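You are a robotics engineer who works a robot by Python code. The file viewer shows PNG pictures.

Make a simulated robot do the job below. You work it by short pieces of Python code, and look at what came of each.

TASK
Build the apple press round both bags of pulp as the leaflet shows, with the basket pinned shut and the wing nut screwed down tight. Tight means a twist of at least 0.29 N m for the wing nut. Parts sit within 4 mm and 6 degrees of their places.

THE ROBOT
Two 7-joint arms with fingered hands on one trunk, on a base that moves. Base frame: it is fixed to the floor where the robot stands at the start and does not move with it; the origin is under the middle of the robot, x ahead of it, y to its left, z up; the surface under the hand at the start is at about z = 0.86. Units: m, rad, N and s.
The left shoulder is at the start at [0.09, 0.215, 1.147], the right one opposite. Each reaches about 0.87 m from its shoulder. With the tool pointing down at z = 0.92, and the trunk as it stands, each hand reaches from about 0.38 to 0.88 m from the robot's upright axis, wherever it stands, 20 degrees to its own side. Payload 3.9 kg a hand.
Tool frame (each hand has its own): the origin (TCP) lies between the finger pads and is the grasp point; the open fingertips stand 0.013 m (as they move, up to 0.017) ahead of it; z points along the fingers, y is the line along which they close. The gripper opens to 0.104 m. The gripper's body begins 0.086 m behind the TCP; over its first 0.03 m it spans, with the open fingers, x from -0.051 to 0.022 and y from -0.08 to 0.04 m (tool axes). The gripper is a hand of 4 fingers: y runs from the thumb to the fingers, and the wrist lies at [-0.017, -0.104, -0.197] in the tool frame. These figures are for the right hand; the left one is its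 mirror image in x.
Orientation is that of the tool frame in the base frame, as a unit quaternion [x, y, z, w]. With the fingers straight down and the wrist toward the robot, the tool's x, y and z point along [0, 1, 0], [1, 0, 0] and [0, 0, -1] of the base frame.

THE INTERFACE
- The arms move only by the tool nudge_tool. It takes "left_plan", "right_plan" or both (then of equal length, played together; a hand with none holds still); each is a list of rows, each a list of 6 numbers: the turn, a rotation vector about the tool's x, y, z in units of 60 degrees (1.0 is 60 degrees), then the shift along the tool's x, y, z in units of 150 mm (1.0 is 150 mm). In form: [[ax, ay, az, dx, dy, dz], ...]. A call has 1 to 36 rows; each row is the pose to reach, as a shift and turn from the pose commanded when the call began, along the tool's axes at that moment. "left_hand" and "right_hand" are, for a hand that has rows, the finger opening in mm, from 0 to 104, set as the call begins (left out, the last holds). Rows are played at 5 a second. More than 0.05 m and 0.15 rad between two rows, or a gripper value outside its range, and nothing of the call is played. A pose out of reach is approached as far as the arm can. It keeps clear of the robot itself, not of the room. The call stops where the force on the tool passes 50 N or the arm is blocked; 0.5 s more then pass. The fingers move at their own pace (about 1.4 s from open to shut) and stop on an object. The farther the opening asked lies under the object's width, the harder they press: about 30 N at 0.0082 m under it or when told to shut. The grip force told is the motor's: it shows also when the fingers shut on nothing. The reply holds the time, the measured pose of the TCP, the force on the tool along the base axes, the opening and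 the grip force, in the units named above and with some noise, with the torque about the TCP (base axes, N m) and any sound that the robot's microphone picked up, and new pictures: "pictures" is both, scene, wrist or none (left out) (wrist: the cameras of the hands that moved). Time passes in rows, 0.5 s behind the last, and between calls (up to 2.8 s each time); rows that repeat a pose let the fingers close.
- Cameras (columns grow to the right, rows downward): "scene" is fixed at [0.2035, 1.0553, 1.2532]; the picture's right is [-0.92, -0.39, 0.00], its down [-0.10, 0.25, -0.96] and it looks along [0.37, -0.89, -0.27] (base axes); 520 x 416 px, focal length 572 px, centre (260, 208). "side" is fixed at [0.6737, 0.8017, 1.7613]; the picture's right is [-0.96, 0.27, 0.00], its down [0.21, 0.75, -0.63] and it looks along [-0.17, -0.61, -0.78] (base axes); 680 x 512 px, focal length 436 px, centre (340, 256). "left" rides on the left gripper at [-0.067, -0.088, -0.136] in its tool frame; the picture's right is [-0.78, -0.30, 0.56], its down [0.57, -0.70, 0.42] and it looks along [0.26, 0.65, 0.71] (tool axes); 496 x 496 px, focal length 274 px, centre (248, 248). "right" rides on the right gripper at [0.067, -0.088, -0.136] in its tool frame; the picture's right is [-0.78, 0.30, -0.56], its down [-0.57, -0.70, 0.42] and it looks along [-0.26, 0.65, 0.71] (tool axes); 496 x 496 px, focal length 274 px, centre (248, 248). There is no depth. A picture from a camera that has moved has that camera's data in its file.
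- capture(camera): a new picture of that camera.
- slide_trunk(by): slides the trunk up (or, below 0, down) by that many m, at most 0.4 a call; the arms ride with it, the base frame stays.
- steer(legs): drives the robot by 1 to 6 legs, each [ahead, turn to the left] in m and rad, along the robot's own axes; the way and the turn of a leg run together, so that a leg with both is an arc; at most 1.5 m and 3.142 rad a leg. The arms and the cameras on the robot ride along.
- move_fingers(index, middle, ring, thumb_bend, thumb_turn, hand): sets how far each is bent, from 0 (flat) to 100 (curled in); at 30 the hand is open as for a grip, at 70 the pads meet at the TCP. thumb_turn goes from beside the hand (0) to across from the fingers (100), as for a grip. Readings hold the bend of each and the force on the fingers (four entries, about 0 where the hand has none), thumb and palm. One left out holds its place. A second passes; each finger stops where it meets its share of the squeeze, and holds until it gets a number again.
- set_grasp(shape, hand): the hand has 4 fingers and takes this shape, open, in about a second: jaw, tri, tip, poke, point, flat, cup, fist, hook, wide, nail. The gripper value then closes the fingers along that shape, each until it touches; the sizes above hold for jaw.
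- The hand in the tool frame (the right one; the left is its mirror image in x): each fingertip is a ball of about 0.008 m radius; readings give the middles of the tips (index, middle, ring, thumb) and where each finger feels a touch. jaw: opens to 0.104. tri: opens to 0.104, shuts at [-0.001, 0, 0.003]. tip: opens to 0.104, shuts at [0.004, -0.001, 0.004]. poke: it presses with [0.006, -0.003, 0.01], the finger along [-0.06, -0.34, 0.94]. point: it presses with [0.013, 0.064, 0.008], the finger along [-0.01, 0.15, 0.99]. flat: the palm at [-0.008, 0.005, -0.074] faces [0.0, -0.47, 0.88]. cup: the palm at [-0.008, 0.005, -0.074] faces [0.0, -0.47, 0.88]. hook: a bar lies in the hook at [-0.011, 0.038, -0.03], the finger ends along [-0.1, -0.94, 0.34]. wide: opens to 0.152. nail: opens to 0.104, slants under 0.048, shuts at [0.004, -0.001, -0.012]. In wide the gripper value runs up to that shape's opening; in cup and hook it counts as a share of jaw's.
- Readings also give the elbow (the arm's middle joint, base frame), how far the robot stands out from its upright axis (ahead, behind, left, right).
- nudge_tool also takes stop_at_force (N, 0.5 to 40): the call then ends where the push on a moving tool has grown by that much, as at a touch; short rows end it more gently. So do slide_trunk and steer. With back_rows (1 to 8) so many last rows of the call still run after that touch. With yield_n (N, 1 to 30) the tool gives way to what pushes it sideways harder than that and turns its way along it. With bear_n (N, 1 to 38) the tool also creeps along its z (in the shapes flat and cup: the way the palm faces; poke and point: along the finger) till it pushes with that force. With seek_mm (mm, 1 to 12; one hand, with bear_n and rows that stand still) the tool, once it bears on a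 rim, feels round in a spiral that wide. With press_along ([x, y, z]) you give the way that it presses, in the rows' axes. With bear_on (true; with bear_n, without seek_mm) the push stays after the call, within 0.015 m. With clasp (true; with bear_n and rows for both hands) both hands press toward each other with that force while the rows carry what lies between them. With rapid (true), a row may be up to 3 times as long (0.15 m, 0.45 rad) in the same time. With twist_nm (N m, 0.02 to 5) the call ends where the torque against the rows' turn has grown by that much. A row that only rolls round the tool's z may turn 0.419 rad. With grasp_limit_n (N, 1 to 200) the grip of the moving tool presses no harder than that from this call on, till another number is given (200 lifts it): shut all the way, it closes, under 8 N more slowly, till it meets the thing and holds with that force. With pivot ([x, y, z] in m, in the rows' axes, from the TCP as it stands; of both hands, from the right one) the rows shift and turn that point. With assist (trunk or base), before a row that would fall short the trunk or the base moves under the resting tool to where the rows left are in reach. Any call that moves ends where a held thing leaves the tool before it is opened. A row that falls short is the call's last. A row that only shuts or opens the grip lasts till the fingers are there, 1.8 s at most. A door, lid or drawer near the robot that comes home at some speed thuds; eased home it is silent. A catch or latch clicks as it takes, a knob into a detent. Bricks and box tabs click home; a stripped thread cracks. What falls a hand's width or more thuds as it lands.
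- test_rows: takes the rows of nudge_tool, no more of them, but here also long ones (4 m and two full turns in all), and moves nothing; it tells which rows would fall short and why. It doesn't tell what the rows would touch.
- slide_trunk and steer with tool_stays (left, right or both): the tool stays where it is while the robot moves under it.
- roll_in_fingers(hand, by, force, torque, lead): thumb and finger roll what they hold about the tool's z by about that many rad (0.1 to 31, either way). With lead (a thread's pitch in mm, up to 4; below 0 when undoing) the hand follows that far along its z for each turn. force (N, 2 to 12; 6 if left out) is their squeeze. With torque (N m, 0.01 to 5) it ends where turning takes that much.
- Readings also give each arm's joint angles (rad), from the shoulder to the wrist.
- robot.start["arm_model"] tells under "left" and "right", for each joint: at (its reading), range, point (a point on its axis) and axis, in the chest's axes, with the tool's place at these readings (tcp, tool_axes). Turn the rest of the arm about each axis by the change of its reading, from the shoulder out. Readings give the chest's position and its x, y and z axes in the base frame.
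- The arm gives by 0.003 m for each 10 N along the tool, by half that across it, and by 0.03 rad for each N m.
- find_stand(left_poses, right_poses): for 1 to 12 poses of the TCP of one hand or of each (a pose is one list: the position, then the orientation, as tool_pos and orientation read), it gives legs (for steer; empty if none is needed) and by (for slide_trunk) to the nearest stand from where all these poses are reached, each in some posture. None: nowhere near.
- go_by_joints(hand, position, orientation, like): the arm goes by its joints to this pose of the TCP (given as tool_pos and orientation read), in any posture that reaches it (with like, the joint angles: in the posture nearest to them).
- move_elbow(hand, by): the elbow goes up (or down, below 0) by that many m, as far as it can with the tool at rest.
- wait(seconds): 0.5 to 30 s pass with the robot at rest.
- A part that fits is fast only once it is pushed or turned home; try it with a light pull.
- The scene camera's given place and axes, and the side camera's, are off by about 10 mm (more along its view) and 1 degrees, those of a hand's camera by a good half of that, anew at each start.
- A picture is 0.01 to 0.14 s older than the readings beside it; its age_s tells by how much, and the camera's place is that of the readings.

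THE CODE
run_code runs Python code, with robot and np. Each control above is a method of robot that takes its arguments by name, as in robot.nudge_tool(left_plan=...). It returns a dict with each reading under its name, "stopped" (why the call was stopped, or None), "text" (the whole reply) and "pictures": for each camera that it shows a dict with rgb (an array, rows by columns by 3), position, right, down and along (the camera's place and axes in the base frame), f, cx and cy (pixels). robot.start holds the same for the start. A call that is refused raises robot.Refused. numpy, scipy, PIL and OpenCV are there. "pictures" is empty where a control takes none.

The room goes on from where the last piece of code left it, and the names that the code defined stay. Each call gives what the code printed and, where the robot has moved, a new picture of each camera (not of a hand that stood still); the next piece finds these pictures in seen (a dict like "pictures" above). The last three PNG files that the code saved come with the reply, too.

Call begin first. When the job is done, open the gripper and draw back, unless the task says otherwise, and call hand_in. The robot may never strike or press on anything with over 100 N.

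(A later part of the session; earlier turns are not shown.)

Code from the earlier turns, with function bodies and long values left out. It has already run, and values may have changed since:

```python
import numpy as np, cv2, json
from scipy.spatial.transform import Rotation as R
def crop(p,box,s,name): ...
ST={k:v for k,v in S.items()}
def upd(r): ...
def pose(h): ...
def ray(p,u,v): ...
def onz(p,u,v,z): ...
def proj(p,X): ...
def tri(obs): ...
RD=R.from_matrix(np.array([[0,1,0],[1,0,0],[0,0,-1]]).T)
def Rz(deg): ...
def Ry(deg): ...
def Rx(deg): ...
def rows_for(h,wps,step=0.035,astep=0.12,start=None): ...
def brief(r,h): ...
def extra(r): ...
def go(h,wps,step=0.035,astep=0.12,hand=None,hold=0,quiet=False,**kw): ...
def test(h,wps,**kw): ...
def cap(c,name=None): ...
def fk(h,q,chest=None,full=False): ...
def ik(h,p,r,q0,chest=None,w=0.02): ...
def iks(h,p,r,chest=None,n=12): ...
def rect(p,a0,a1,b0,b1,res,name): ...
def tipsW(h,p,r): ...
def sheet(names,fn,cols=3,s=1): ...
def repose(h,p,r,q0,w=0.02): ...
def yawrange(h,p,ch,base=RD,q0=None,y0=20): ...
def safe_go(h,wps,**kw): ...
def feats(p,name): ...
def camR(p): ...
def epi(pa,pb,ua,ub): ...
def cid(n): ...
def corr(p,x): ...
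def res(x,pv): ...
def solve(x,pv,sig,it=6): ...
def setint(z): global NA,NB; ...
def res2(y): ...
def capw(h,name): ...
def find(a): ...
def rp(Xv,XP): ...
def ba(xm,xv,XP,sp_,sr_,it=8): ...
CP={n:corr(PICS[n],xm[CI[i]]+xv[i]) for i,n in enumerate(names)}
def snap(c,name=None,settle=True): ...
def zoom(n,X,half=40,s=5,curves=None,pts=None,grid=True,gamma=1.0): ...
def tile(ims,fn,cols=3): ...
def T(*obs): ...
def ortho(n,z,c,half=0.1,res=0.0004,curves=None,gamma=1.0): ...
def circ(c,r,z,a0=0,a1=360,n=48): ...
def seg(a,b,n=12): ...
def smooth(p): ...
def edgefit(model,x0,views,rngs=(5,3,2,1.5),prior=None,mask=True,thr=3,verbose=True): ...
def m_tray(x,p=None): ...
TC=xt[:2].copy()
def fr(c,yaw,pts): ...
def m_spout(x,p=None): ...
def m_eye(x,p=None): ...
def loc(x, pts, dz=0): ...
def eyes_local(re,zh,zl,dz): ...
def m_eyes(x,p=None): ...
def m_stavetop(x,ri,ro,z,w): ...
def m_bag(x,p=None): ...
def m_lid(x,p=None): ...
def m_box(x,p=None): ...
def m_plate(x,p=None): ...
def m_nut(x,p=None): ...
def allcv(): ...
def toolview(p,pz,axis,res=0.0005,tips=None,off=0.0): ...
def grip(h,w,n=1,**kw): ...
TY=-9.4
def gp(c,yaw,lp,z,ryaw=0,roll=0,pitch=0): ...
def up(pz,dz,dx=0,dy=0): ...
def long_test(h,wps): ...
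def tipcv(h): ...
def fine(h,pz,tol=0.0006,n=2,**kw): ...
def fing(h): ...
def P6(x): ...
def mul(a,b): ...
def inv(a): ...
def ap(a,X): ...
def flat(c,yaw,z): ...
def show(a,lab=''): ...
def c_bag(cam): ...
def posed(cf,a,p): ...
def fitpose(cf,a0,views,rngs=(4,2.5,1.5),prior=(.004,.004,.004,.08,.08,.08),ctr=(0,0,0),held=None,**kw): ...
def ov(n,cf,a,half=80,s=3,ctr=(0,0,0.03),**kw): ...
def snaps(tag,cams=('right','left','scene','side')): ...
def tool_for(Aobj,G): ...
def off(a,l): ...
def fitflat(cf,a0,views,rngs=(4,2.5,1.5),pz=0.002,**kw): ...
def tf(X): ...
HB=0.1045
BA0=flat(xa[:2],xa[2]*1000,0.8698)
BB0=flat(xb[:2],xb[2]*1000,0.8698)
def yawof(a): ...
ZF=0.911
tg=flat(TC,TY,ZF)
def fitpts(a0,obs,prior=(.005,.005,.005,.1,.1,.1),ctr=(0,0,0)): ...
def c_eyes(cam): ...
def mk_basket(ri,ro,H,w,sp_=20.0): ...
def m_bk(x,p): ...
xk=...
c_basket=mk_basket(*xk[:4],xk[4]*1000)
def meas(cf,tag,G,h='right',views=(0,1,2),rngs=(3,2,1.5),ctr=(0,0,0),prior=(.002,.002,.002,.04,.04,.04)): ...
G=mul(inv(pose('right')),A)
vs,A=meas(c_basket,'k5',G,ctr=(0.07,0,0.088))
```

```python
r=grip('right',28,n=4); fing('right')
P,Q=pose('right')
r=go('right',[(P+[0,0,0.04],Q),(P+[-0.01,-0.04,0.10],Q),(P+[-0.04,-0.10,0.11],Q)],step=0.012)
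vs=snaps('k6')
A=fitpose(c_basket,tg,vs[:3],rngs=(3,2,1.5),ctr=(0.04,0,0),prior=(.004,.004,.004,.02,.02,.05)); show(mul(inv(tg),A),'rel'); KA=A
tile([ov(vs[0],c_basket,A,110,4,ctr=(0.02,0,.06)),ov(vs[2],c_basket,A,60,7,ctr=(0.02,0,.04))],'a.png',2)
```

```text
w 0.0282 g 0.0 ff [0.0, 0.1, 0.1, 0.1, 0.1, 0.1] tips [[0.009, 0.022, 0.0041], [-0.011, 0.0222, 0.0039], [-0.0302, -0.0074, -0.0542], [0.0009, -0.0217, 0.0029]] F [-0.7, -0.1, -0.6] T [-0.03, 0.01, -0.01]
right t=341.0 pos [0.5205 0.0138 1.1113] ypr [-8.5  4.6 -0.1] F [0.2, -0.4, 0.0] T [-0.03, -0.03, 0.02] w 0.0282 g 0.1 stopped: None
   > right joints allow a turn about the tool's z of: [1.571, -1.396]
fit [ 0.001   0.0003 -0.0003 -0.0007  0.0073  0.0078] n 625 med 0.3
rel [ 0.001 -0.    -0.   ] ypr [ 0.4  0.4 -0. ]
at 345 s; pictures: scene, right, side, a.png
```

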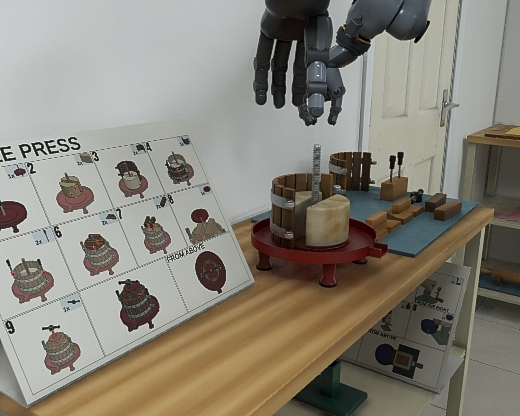

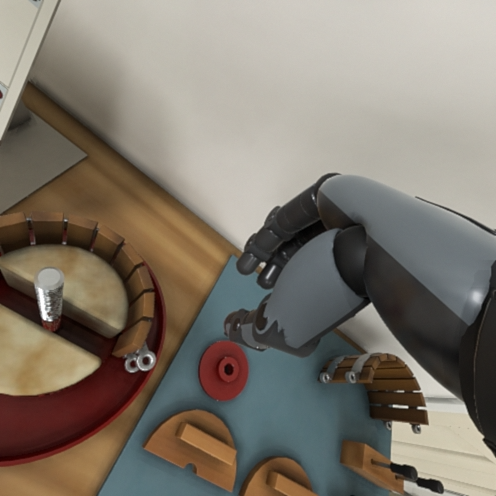

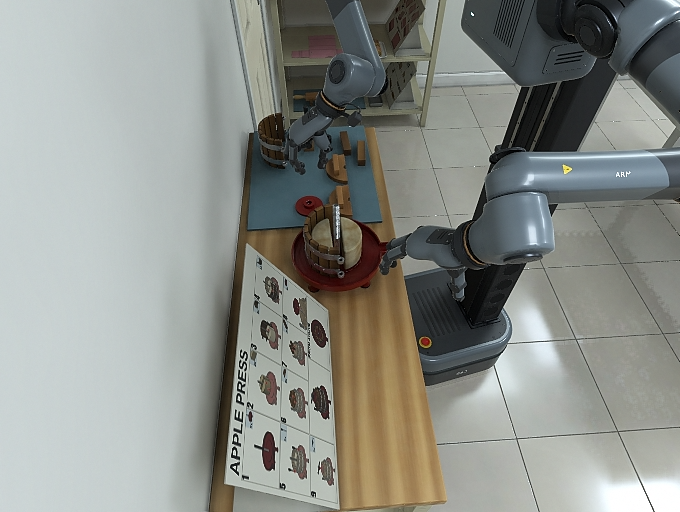

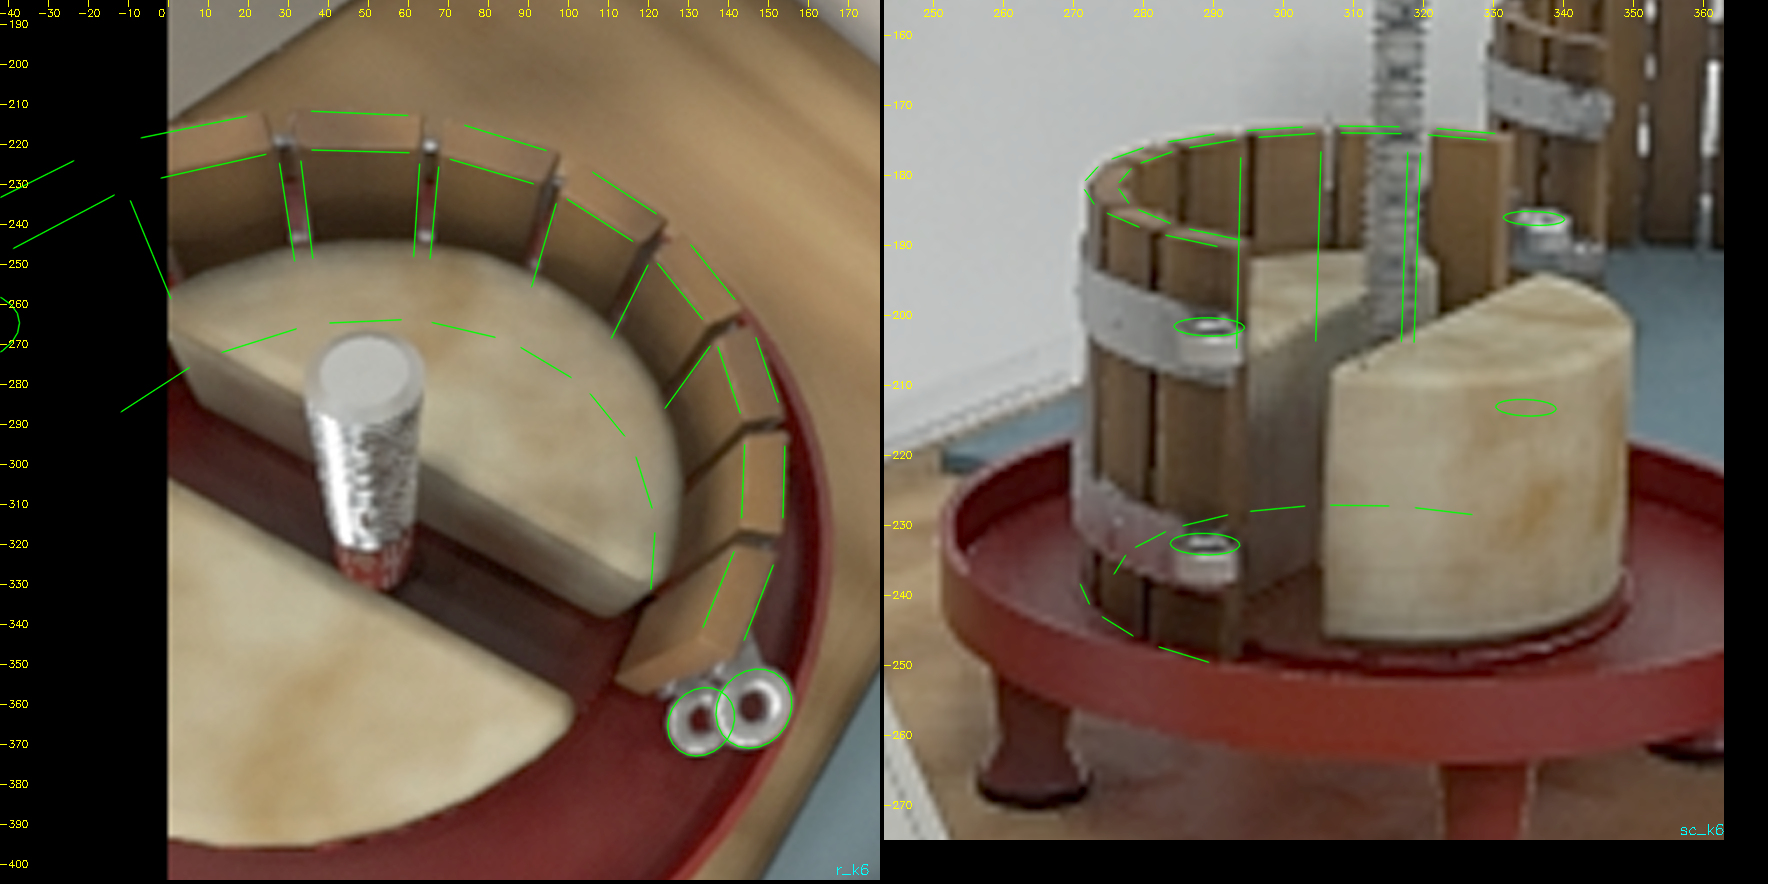

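```python
r=upd(robot.slide_trunk(by=-0.10,tool_stays='both')); brief(r,'right'); brief(r,'left'); print(ST['chest position'],ST['right_joint angles'])
pk=gp(BB0[0],yawof(BB0),[0.0695,0],0.960)
tgB=flat(TC,TY+180,ZF)
G0=mul(inv((pk[0],pk[1]*Rx(4))),BB0)
path1=[([0.56,-0.25,1.08],Rz(-10)*RD),up(pk,0.045),pk]
path2=[up(pk,0.06,-0.005),up(pk,0.14,-0.03,0.02),([0.47,-0.18,1.11],Rz(30)*RD),([0.40,-0.10,1.11],Rz(100)*RD),([0.37,-0.05,1.11],Rz(170)*RD),tool_for(off(tgB,[0.035,0,0.10]),G0),tool_for(off(tgB,[0.024,0,0.002]),G0),tool_for(tgB,G0)]
long_test('right',path1+path2)
```

```text
right t=349.4 pos [0.5204 0.0142 1.1113] ypr [-8.5  4.6 -0.1] F [-1.1, 0.8, 0.0] T [-0.04, -0.03, 0.01] w 0.0282 g 0.1 stopped: None
left t=349.4 pos [0.4196 0.4225 1.1797] ypr [-54.8   0.   -0.1] F [-0.4, 0.4, 0.4] T [-0.06, 0.0, 0.01] w 0.0946 g 0.1 stopped: None
[0.0004, -0.0001, 1.3694] [1.538, 0.771, -1.646, 2.072, 0.923, -1.361, 1.918]
18 every row is in reach
at 350 s; pictures: scene, side
```

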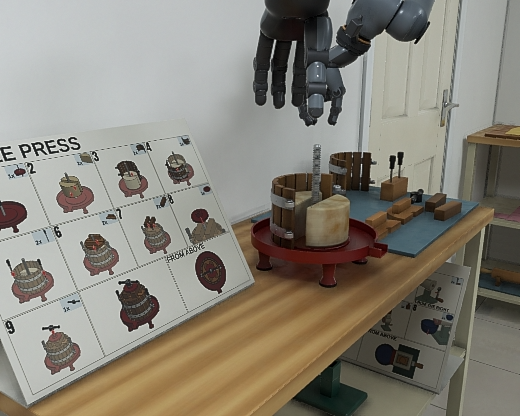

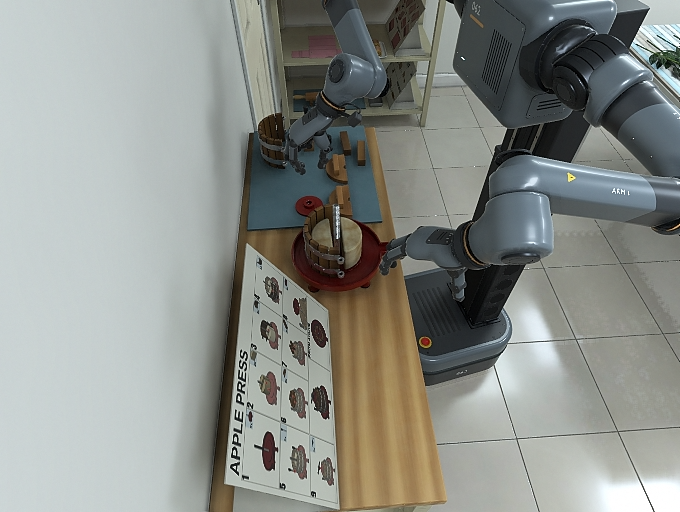

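```python
pk=gp(BB0[0],yawof(BB0),[0.0695,0],0.960,0,0,3)
r=safe_go('right',[([0.54,-0.25,1.08],Rz(-10)*RD),up(pk,0.05,-0.008)],hand=24,step=0.03)
vs=snaps('k7',('right',))
A=fitflat(c_basket,BB0,vs,rngs=(3,2,1.5),ctr=(0.04,0,0)); show(mul(inv(BB0),A),'rel')
pk=gp(A[0],yawof(A),[0.069,0],0.960,0,0,3)
r=go('right',[up(pk,0.03),pk],step=0.005,stop_at_force=3); fing('right'); print(pose('right')[0]-pk[0],r.get('right_touch'))
```

```text
right t=356.2 pos [ 0.5904 -0.3722  1.0103] ypr [-11.    3.2  -0.3] F [0.7, -0.4, -0.2] T [-0.04, -0.01, -0.02] w 0.0251 g 0.2 stopped: None
   > right joints allow a turn about the tool's z of: [2.618, -0.349]
fit [ 0.0004 -0.0009 -0.0001  0.      0.     -0.0048] n 151 med 0.23
rel [ 0.0004 -0.0007 -0.0001] ypr [-0.3  0.   0. ]
right t=361.5 pos [ 0.5966 -0.3716  0.9619] ypr [-11.5   3.   -0.2] F [0.3, -0.3, 0.5] T [0.01, 0.01, 0.0] w 0.0251 g 0.1 stopped: None
   > right joints allow a turn about the tool's z of: [2.269, -1.745]
  w 0.0251 g 0.1 ff [0.1, 0.1, 0.0, 0.0, 0.0, 0.0] tips [[0.0092, 0.0197, 0.0033], [-0.011, 0.0204, 0.004], [-0.0302, -0.0074, -0.0542], [0.0005, -0.0205, 0.0022]] F [0.3, -0.3, 0.5] T [0.01, 0.01, 0.0]
[-0.002   0.0009  0.0019] None
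at 362 s; pictures: scene, right, side
```

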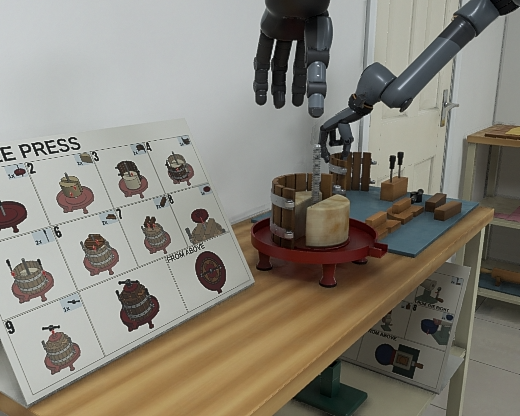

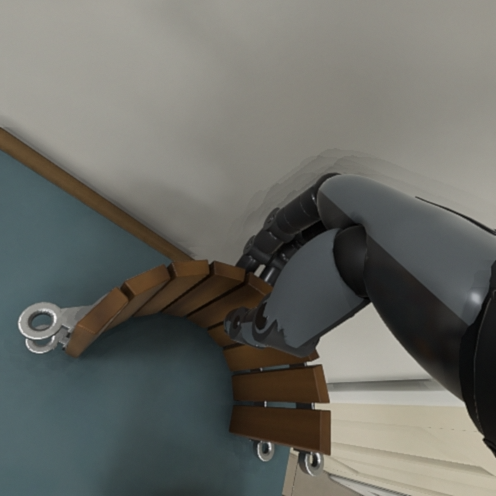

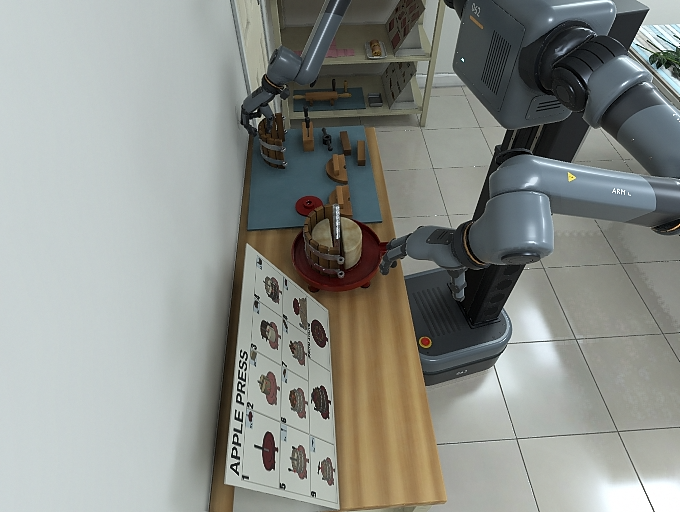

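```python
r=go('right',[pk],step=0.003,stop_at_force=3)
G=mul(inv(pose('right')),A); pk=pose('right')
r=grip('right',0,n=8,grasp_limit_n=26); fing('right'); print(r.get('right_touch'))
r=go('right',[up(pk,0.03,-0.002),up(pk,0.14,-0.012,0.01)],step=0.012); fing('right')
r=safe_go('right',[([0.47,-0.18,1.11],Rz(30)*RD*Rx(3)),([0.40,-0.10,1.11],Rz(100)*RD*Rx(3))],astep=0.08,step=0.025)
r=safe_go('right',[([0.37,-0.05,1.11],Rz(170)*RD*Rx(3))],astep=0.08,step=0.025); fing('right'); print(ST['right_joint angles'])
vs,A=meas(c_basket,'k8',G,views=(0,2),rngs=(6,4,2,1.5),ctr=(0.07,0,0.088),prior=(.003,.003,.003,.1,.1,.1)); show(A)
tile([ov(vs[0],c_basket,A,170,2.5,ctr=(0.02,0,.06)),ov(vs[2],c_basket,A,60,7,ctr=(0.02,0,.04))],'a.png',2)
```

```text
right t=364.7 pos [ 0.5991 -0.3719  0.9585] ypr [-10.9   3.3   0.5] F [0.2, -0.1, -0.1] T [-0.02, 0.0, -0.01] w 0.0251 g 0.1 stopped: None
   > right joints allow a turn about the tool's z of: [2.269, -1.745]
  w 0.0071 g 26.3 ff [12.0, 10.4, 0.1, 0.0, 22.7, 0.1] tips [[0.008, 0.0101, 0.003], [-0.012, 0.0098, 0.0033], [-0.0304, -0.0046, -0.0639], [-0.0003, -0.0105, 0.0024]] F [0.1, 0.6, -0.1] T [-0.02, -0.03, 0.01]
[[0.0079, 0.0052, 0.0044], [-0.0111, 0.0047, 0.0038], None, [0.0006, -0.0063, 0.0015]]
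right t=371.4 pos [ 0.5859 -0.3621  1.0995] ypr [-10.9   3.1   0.5] F [-0.1, 0.2, -3.0] T [0.0, -0.06, 0.0] w 0.0073 g 25.9 stopped: None
   > right joints allow a turn about the tool's z of: [2.793, -0.349]
  w 0.0073 g 25.9 ff [12.4, 10.4, 0.0, 0.0, 22.9, 0.0] tips [[0.009, 0.0097, 0.0039], [-0.012, 0.0098, 0.0033], [-0.0297, -0.0042, -0.0638], [-0.0003, -0.0105, 0.0024]] F [-0.1, 0.2, -3.0] T [0.0, -0.06, 0.0]
right t=377.8 pos [ 0.4031 -0.0985  1.1097] ypr [99.5  3.1  0. ] F [-0.1, -0.6, -1.3] T [0.06, 0.03, -0.05] w 0.0072 g 26.0 stopped: None
   > right joints allow a turn about the tool's z of: [0.349, -2.967]
right t=382.2 pos [ 0.3701 -0.0507  1.1084] ypr [170.3   3.   -0. ] F [0.3, 0.2, -2.4] T [-0.01, 0.07, -0.01] w 0.0072 g 25.8 stopped: None
   > right joints allow a turn about the tool's z of: [1.222, -2.094]
  w 0.0072 g 25.8 ff [12.4, 10.3, 0.0, 0.0, 22.9, 0.0] tips [[0.009, 0.0097, 0.0039], [-0.012, 0.0098, 0.0033], [-0.0297, -0.0042, -0.0638], [-0.0003, -0.0105, 0.0024]] F [0.3, 0.2, -2.4] T [-0.01, 0.07, -0.01]
[1.559, 0.927, -1.529, 2.068, 2.229, -1.333, -1.693]
fit [-0.0013  0.0005  0.0015 -0.0084 -0.0067 -0.0314] n 365 med 0.29
 [ 0.4388 -0.0636  1.0206] ypr [168.   -0.6  -0.9]
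at 386 s; pictures: scene, right, side, a.png
```

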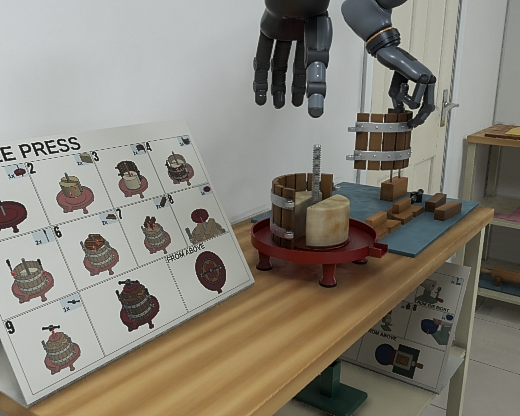

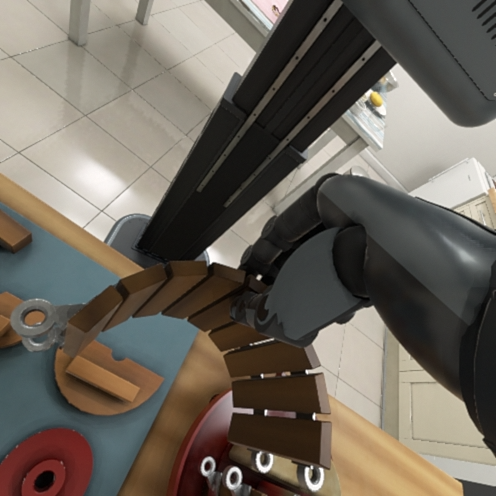

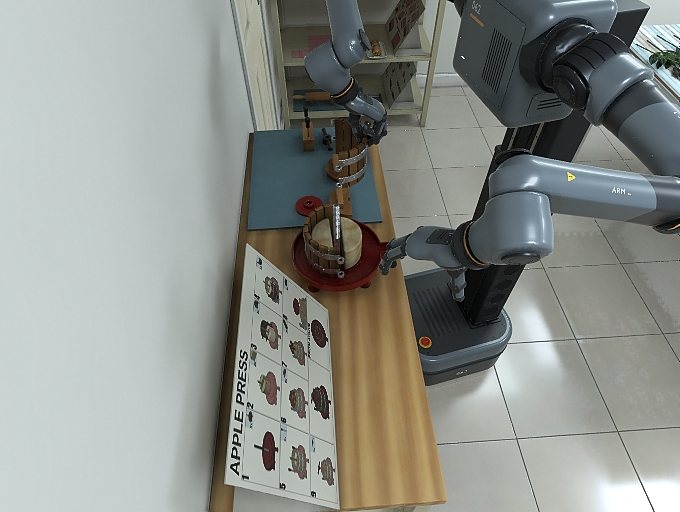

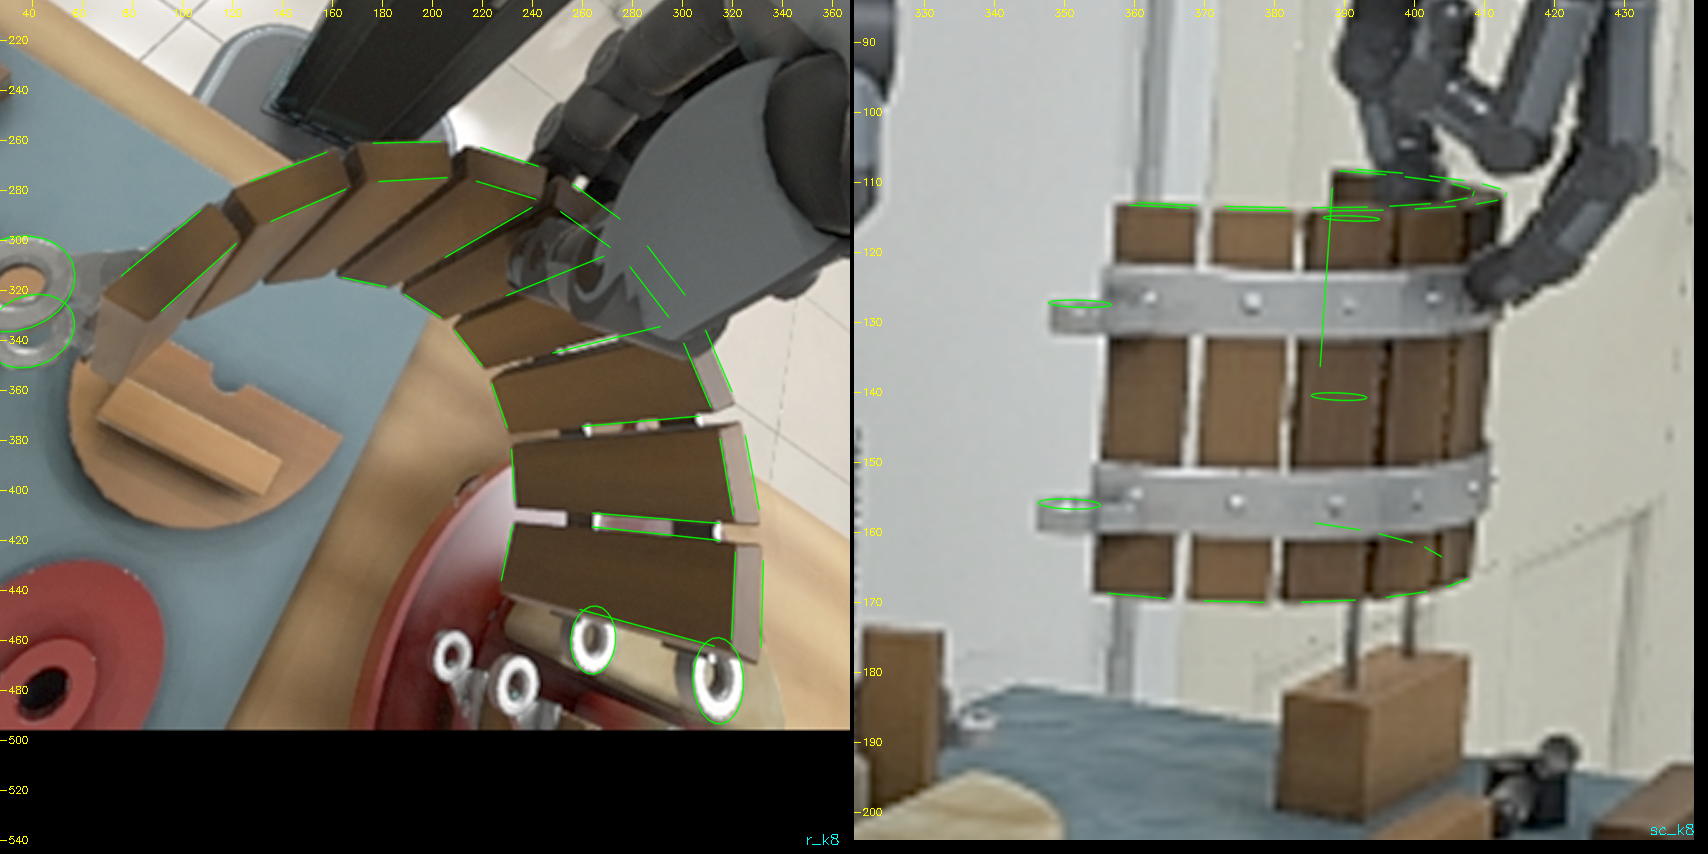

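```python
G=mul(inv(pose('right')),A)
tgB=mul(flat(KA[0],yawof(KA),ZF),(np.zeros(3),Rz(180))); show(tgB)
p2=[tool_for(off(tgB,[0.04,0.1,0.105]),G),tool_for(off(tgB,[0.035,0,0.10]),G),tool_for(off(tgB,[0.026,0,0.03]),G)]
long_test('right',p2+[tool_for(off(tgB,[0.024,0,0.0]),G),tool_for(tgB,G),up(tool_for(tgB,G),0.08)])
```

```text
[0.4932 0.123  0.911 ] ypr [171.   0.   0.]
6 every row is in reach
at 389 s; pictures: scene, side
```

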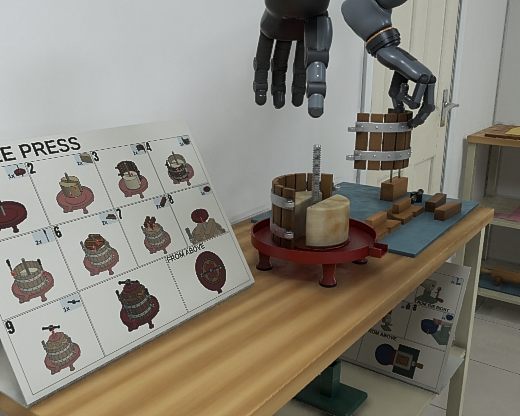

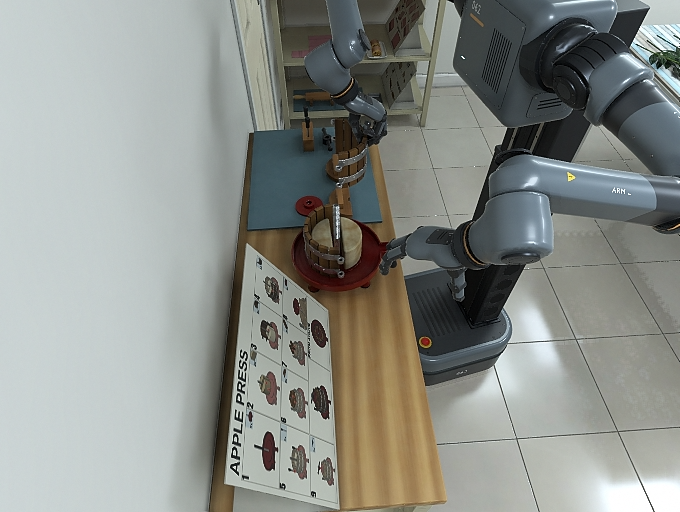

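```python
r=go('right',p2[:2],step=0.02); print(ST['right_joint angles'])
r=go('right',p2[2:],step=0.006,stop_at_force=4); print(ST['right_joint angles'])
vs,A=meas(c_basket,'k9',G,ctr=(0.07,0,0.088)); show(mul(inv(tgB),A),'rel')
tile([ov(vs[0],c_basket,A,170,2.5,ctr=(0.02,0,.06)),ov(vs[2],c_basket,A,60,7,ctr=(0.02,0,.04))],'a.png',2)
```

```text
right t=393.5 pos [0.3869 0.14   1.0988] ypr [173.5   3.6   0.9] F [-0.8, -0.7, -1.6] T [0.03, 0.07, -0.01] w 0.0067 g 26.1 stopped: None
   > right joints allow a turn about the tool's z of: [1.222, -1.745]
[1.637, 0.272, -1.457, 1.468, 2.238, -1.405, -1.623]
right t=397.4 pos [0.3979 0.1378 1.0281] ypr [173.    3.5   0.8] F [-0.3, 1.4, -3.3] T [0.05, 0.03, -0.04] w 0.0063 g 26.0 stopped: None
   > right joints allow a turn about the tool's z of: [1.222, -1.745]
[1.529, 0.194, -1.531, 1.353, 2.154, -1.361, -1.703]
fit [-0.0015  0.0003 -0.0011 -0.0041  0.0046  0.0007] n 555 med 0.29
rel [ 0.0237 -0.0003  0.0288] ypr [-0.2  0.1 -0.4]
at 402 s; pictures: scene, right, side, a.png
```

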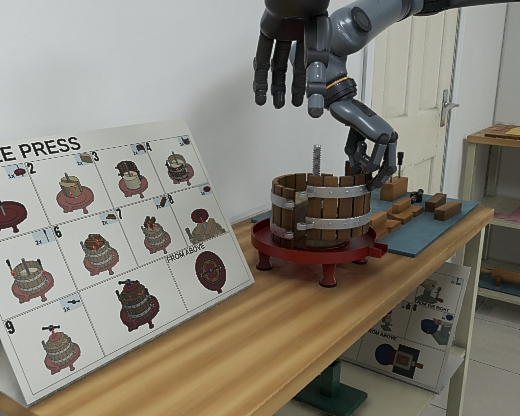

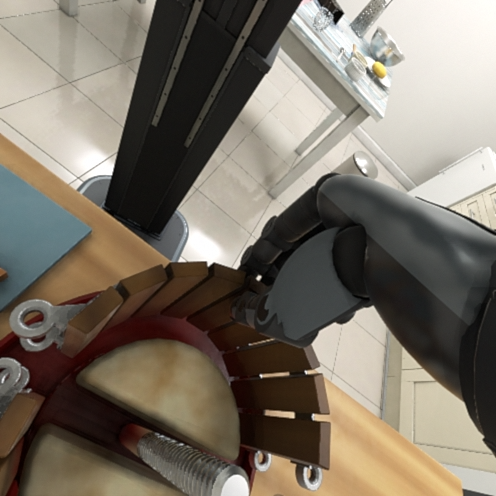

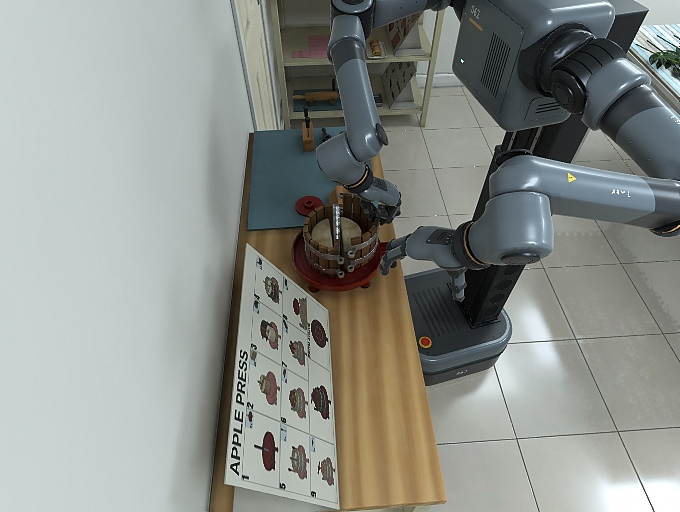

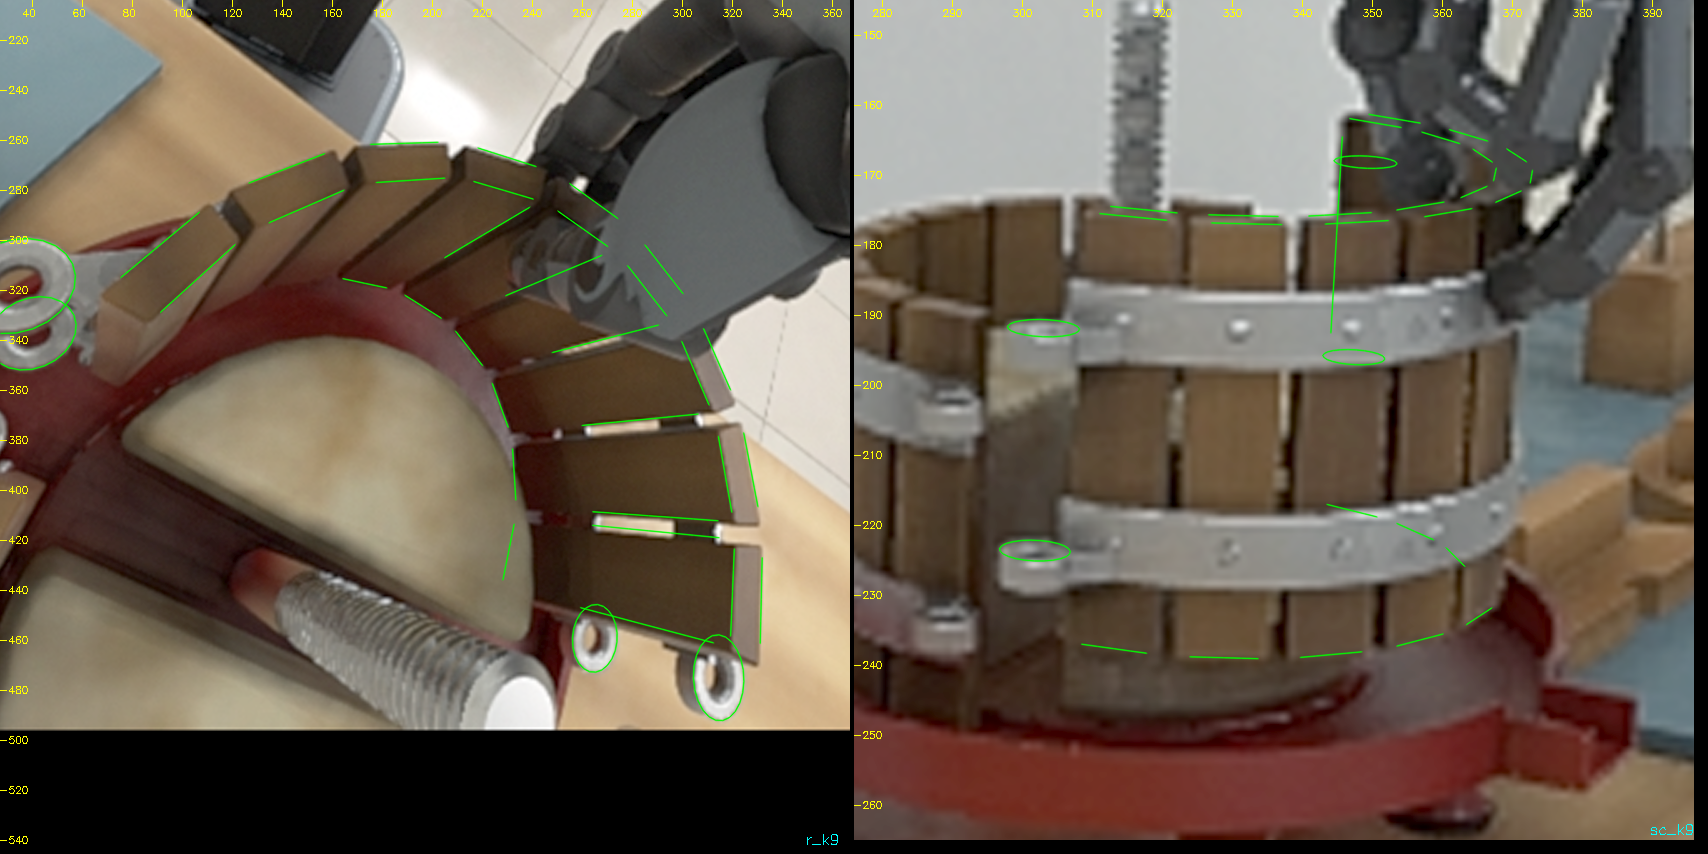

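```python
G=mul(inv(pose('right')),A)
def offr(a,l,ypr=(0,0,0),ctr=(0,0,0)):
    r=R.from_euler('ZYX',ypr,degrees=True); c=np.array(ctr,float); return mul(a,(np.array(l)+c-r.apply(c),r))
r=go('right',[tool_for(offr(tgB,[0.022,0,0.005],(0,-0.7,0),(0.07,0,0)),G)],step=0.004,stop_at_force=4)
r=go('right',[tool_for(offr(tgB,[0.022,0,-0.006],(0,-0.7,0),(0.07,0,0)),G)],step=0.001,stop_at_force=5)
vs,A=meas(c_basket,'k10',G,ctr=(0.07,0,0.088)); show(mul(inv(tgB),A),'rel'); print(ST['right_mean force'])
tile([ov(vs[0],c_basket,A,170,2.5,ctr=(0.02,0,.06)),zoom(vs[2],ap(tgB,np.array([0.01,-0.089,0.05])),40,10)],'a.png',2)
```

```text
right t=405.1 pos [0.4012 0.1379 1.0047] ypr [173.    3.    1.3] F [-0.5, 0.6, -1.8] T [0.03, 0.01, 0.05] w 0.0062 g 26.0 stopped: None
   > right joints allow a turn about the tool's z of: [1.222, -1.745]
right t=407.9 pos [0.4019 0.1374 0.9996] ypr [173.4   2.8   1.3] F [-0.8, 1.2, -1.6] T [0.05, 0.07, -0.01] w 0.0062 g 25.8 stopped: stopped in row 9 (right hand): the force on the tool changed by as much as was asked; the commanded pose now lies on the row's line, as far along as the tool got
   > right joints allow a turn about the tool's z of: [1.222, -1.745]
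   > stopped in row 9 (right hand): the force on the tool changed by as much as was asked; the commanded pose now lies on the row's line, as far along as the tool got
fit [-0.0006 -0.0004 -0.0004 -0.0021  0.0107 -0.006 ] n 537 med 0.32
rel [ 0.0197 -0.0002 -0.0002] ypr [-0.1  0.  -0. ]
[-0.28, -0.21, -1.59]
at 412 s; pictures: scene, right, side, a.png
```

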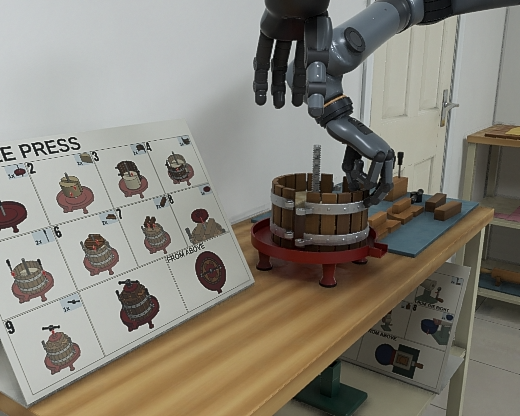

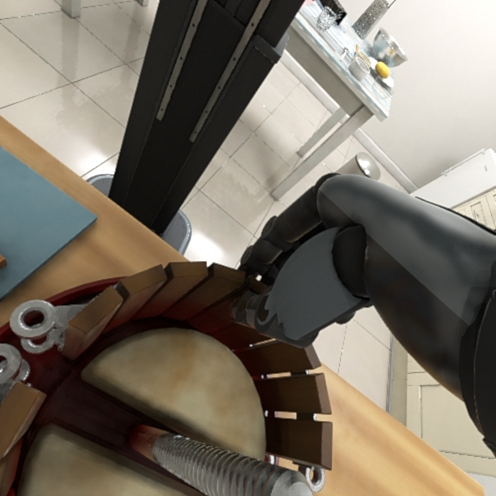

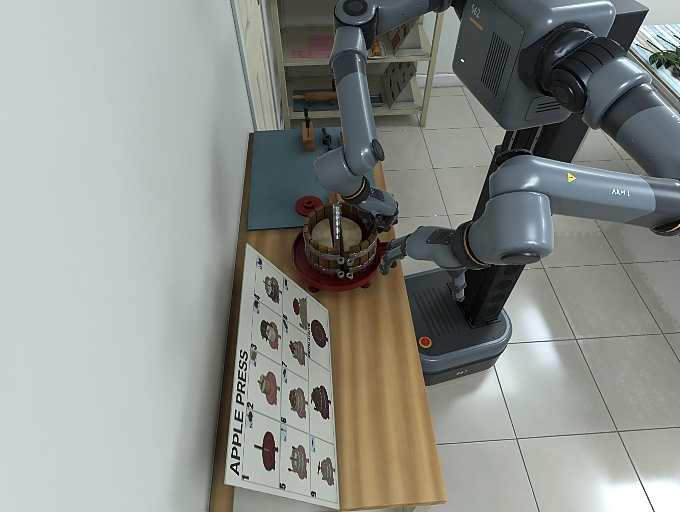

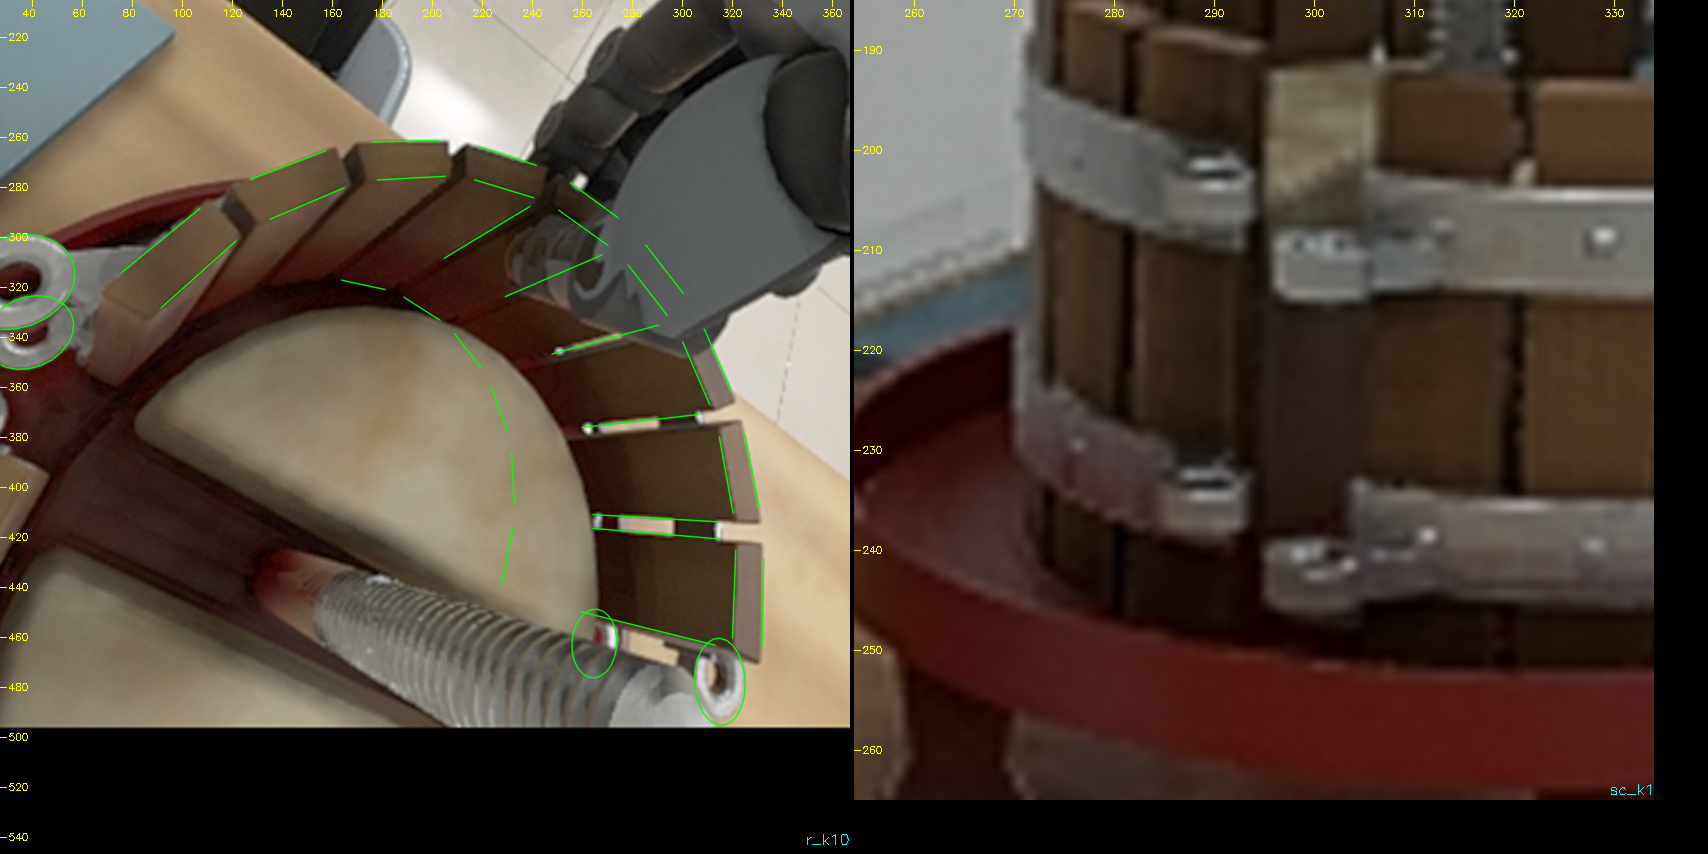

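```python
G=mul(inv(pose('right')),A)
def rel(h,d,n=None,step=0.002,**kw):
    P,Q=pose(h); d=np.array(d,float)
    return go(h,[(P+d,Q)],step=step if n is None else np.linalg.norm(d)/n+1e-9,**kw)
r=rel('right',tgB[1].apply([-0.0135,0,-0.0004]),step=0.001,stop_at_force=4)
vs,A=meas(c_basket,'k11',G,ctr=(0.07,0,0.088)); show(mul(inv(tgB),A),'rel'); print(ST['right_mean force'])
A2=fitflat(c_basket,KA,vs[1:3],rngs=(2,1.5),ctr=(0.04,0,0)); show(mul(inv(KA),A2),'rear')
tile([zoom(vs[0],[70,350],70,6),zoom(vs[2],ap(tgB,np.array([0.01,-0.089,0.05])),40,10)],'a.png',2)
```

```text
right t=417.1 pos [0.4149 0.1358 0.9991] ypr [173.4   2.8   1.3] F [-0.7, 0.9, -0.4] T [0.0, 0.03, -0.02] w 0.0068 g 26.4 stopped: None
   > right joints allow a turn about the tool's z of: [1.222, -1.571]
fit [ 0.0005  0.0008  0.0008 -0.0062 -0.0019 -0.0089] n 556 med 0.44
rel [0.0069 0.0004 0.0001] ypr [-0.7  0.  -0.3]
[-0.24, 0.63, 0.54]
fit [-0.0021  0.0004  0.0004 -0.     -0.     -0.004 ] n 461 med 0.27
rear [-0.0021  0.0005  0.0004] ypr [-0.2 -0.  -0. ]
at 421 s; pictures: scene, right, side, a.png
```

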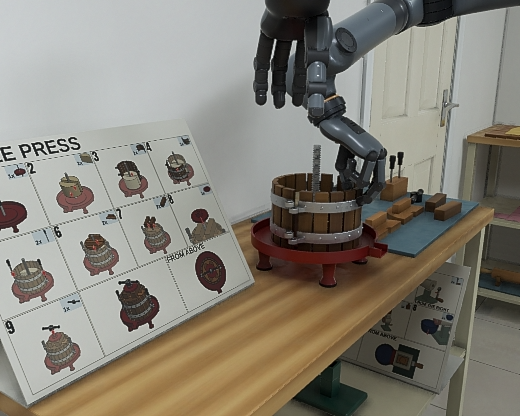

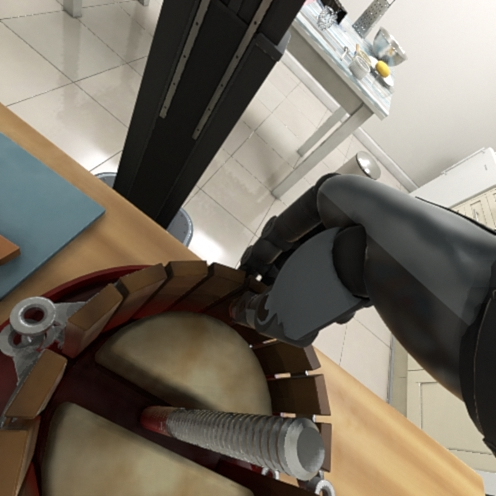

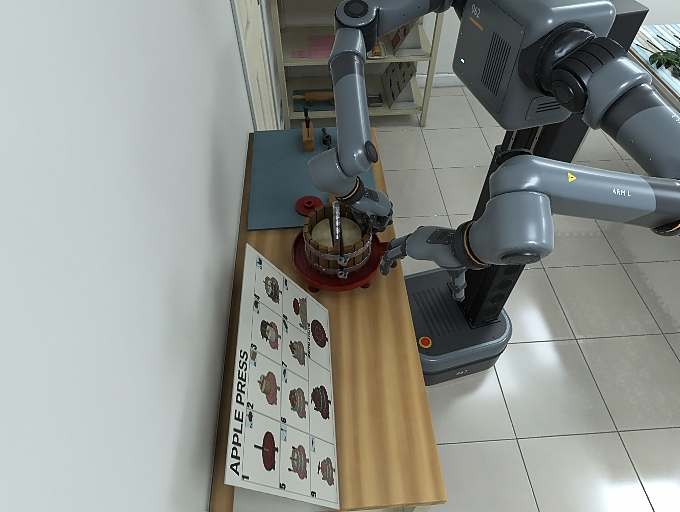

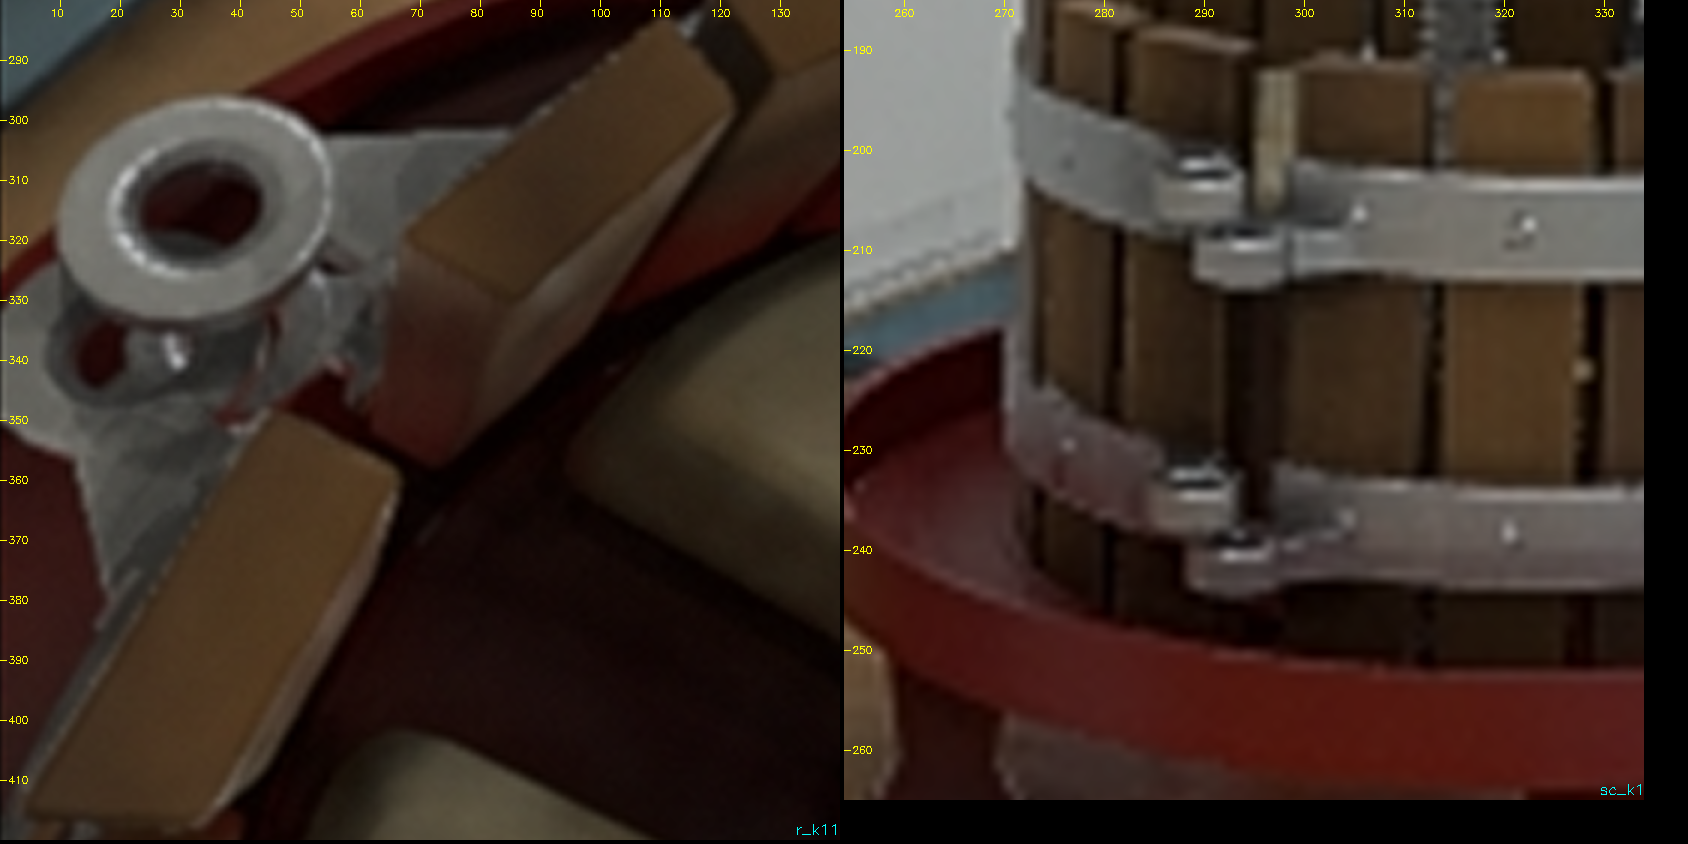

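```python
def inB(X): return ap(inv(tgB),np.array(X))
print('front R eye',inB(onz(CP[vs[0]],32.3,314.5,ZF+0.0892)),'rear R eye',inB(onz(CP[vs[0]],19.5,338,ZF+0.0795)))
tile([ortho(vs[0],z,ap(tgB,np.array([0,0.089,0])),0.025,0.0001,curves=[circ(ap(tgB,np.array([0,0.089,0])),0.0082,z)],gamma=.6) for z in (ZF+0.0892,ZF+0.0795)]+[ortho(vs[1],z,ap(tgB,np.array([0,-0.089,0])),0.025,0.0001,curves=[circ(ap(tgB,np.array([0,-0.089,0])),0.0082,z)],gamma=.6) for z in (ZF+0.0892,ZF+0.0795)],'a.png',2)
```

```text
front R eye [0.0078 0.09   0.0892] rear R eye [-0.0009  0.0888  0.0795]
at 421 s; pictures: a.png
```

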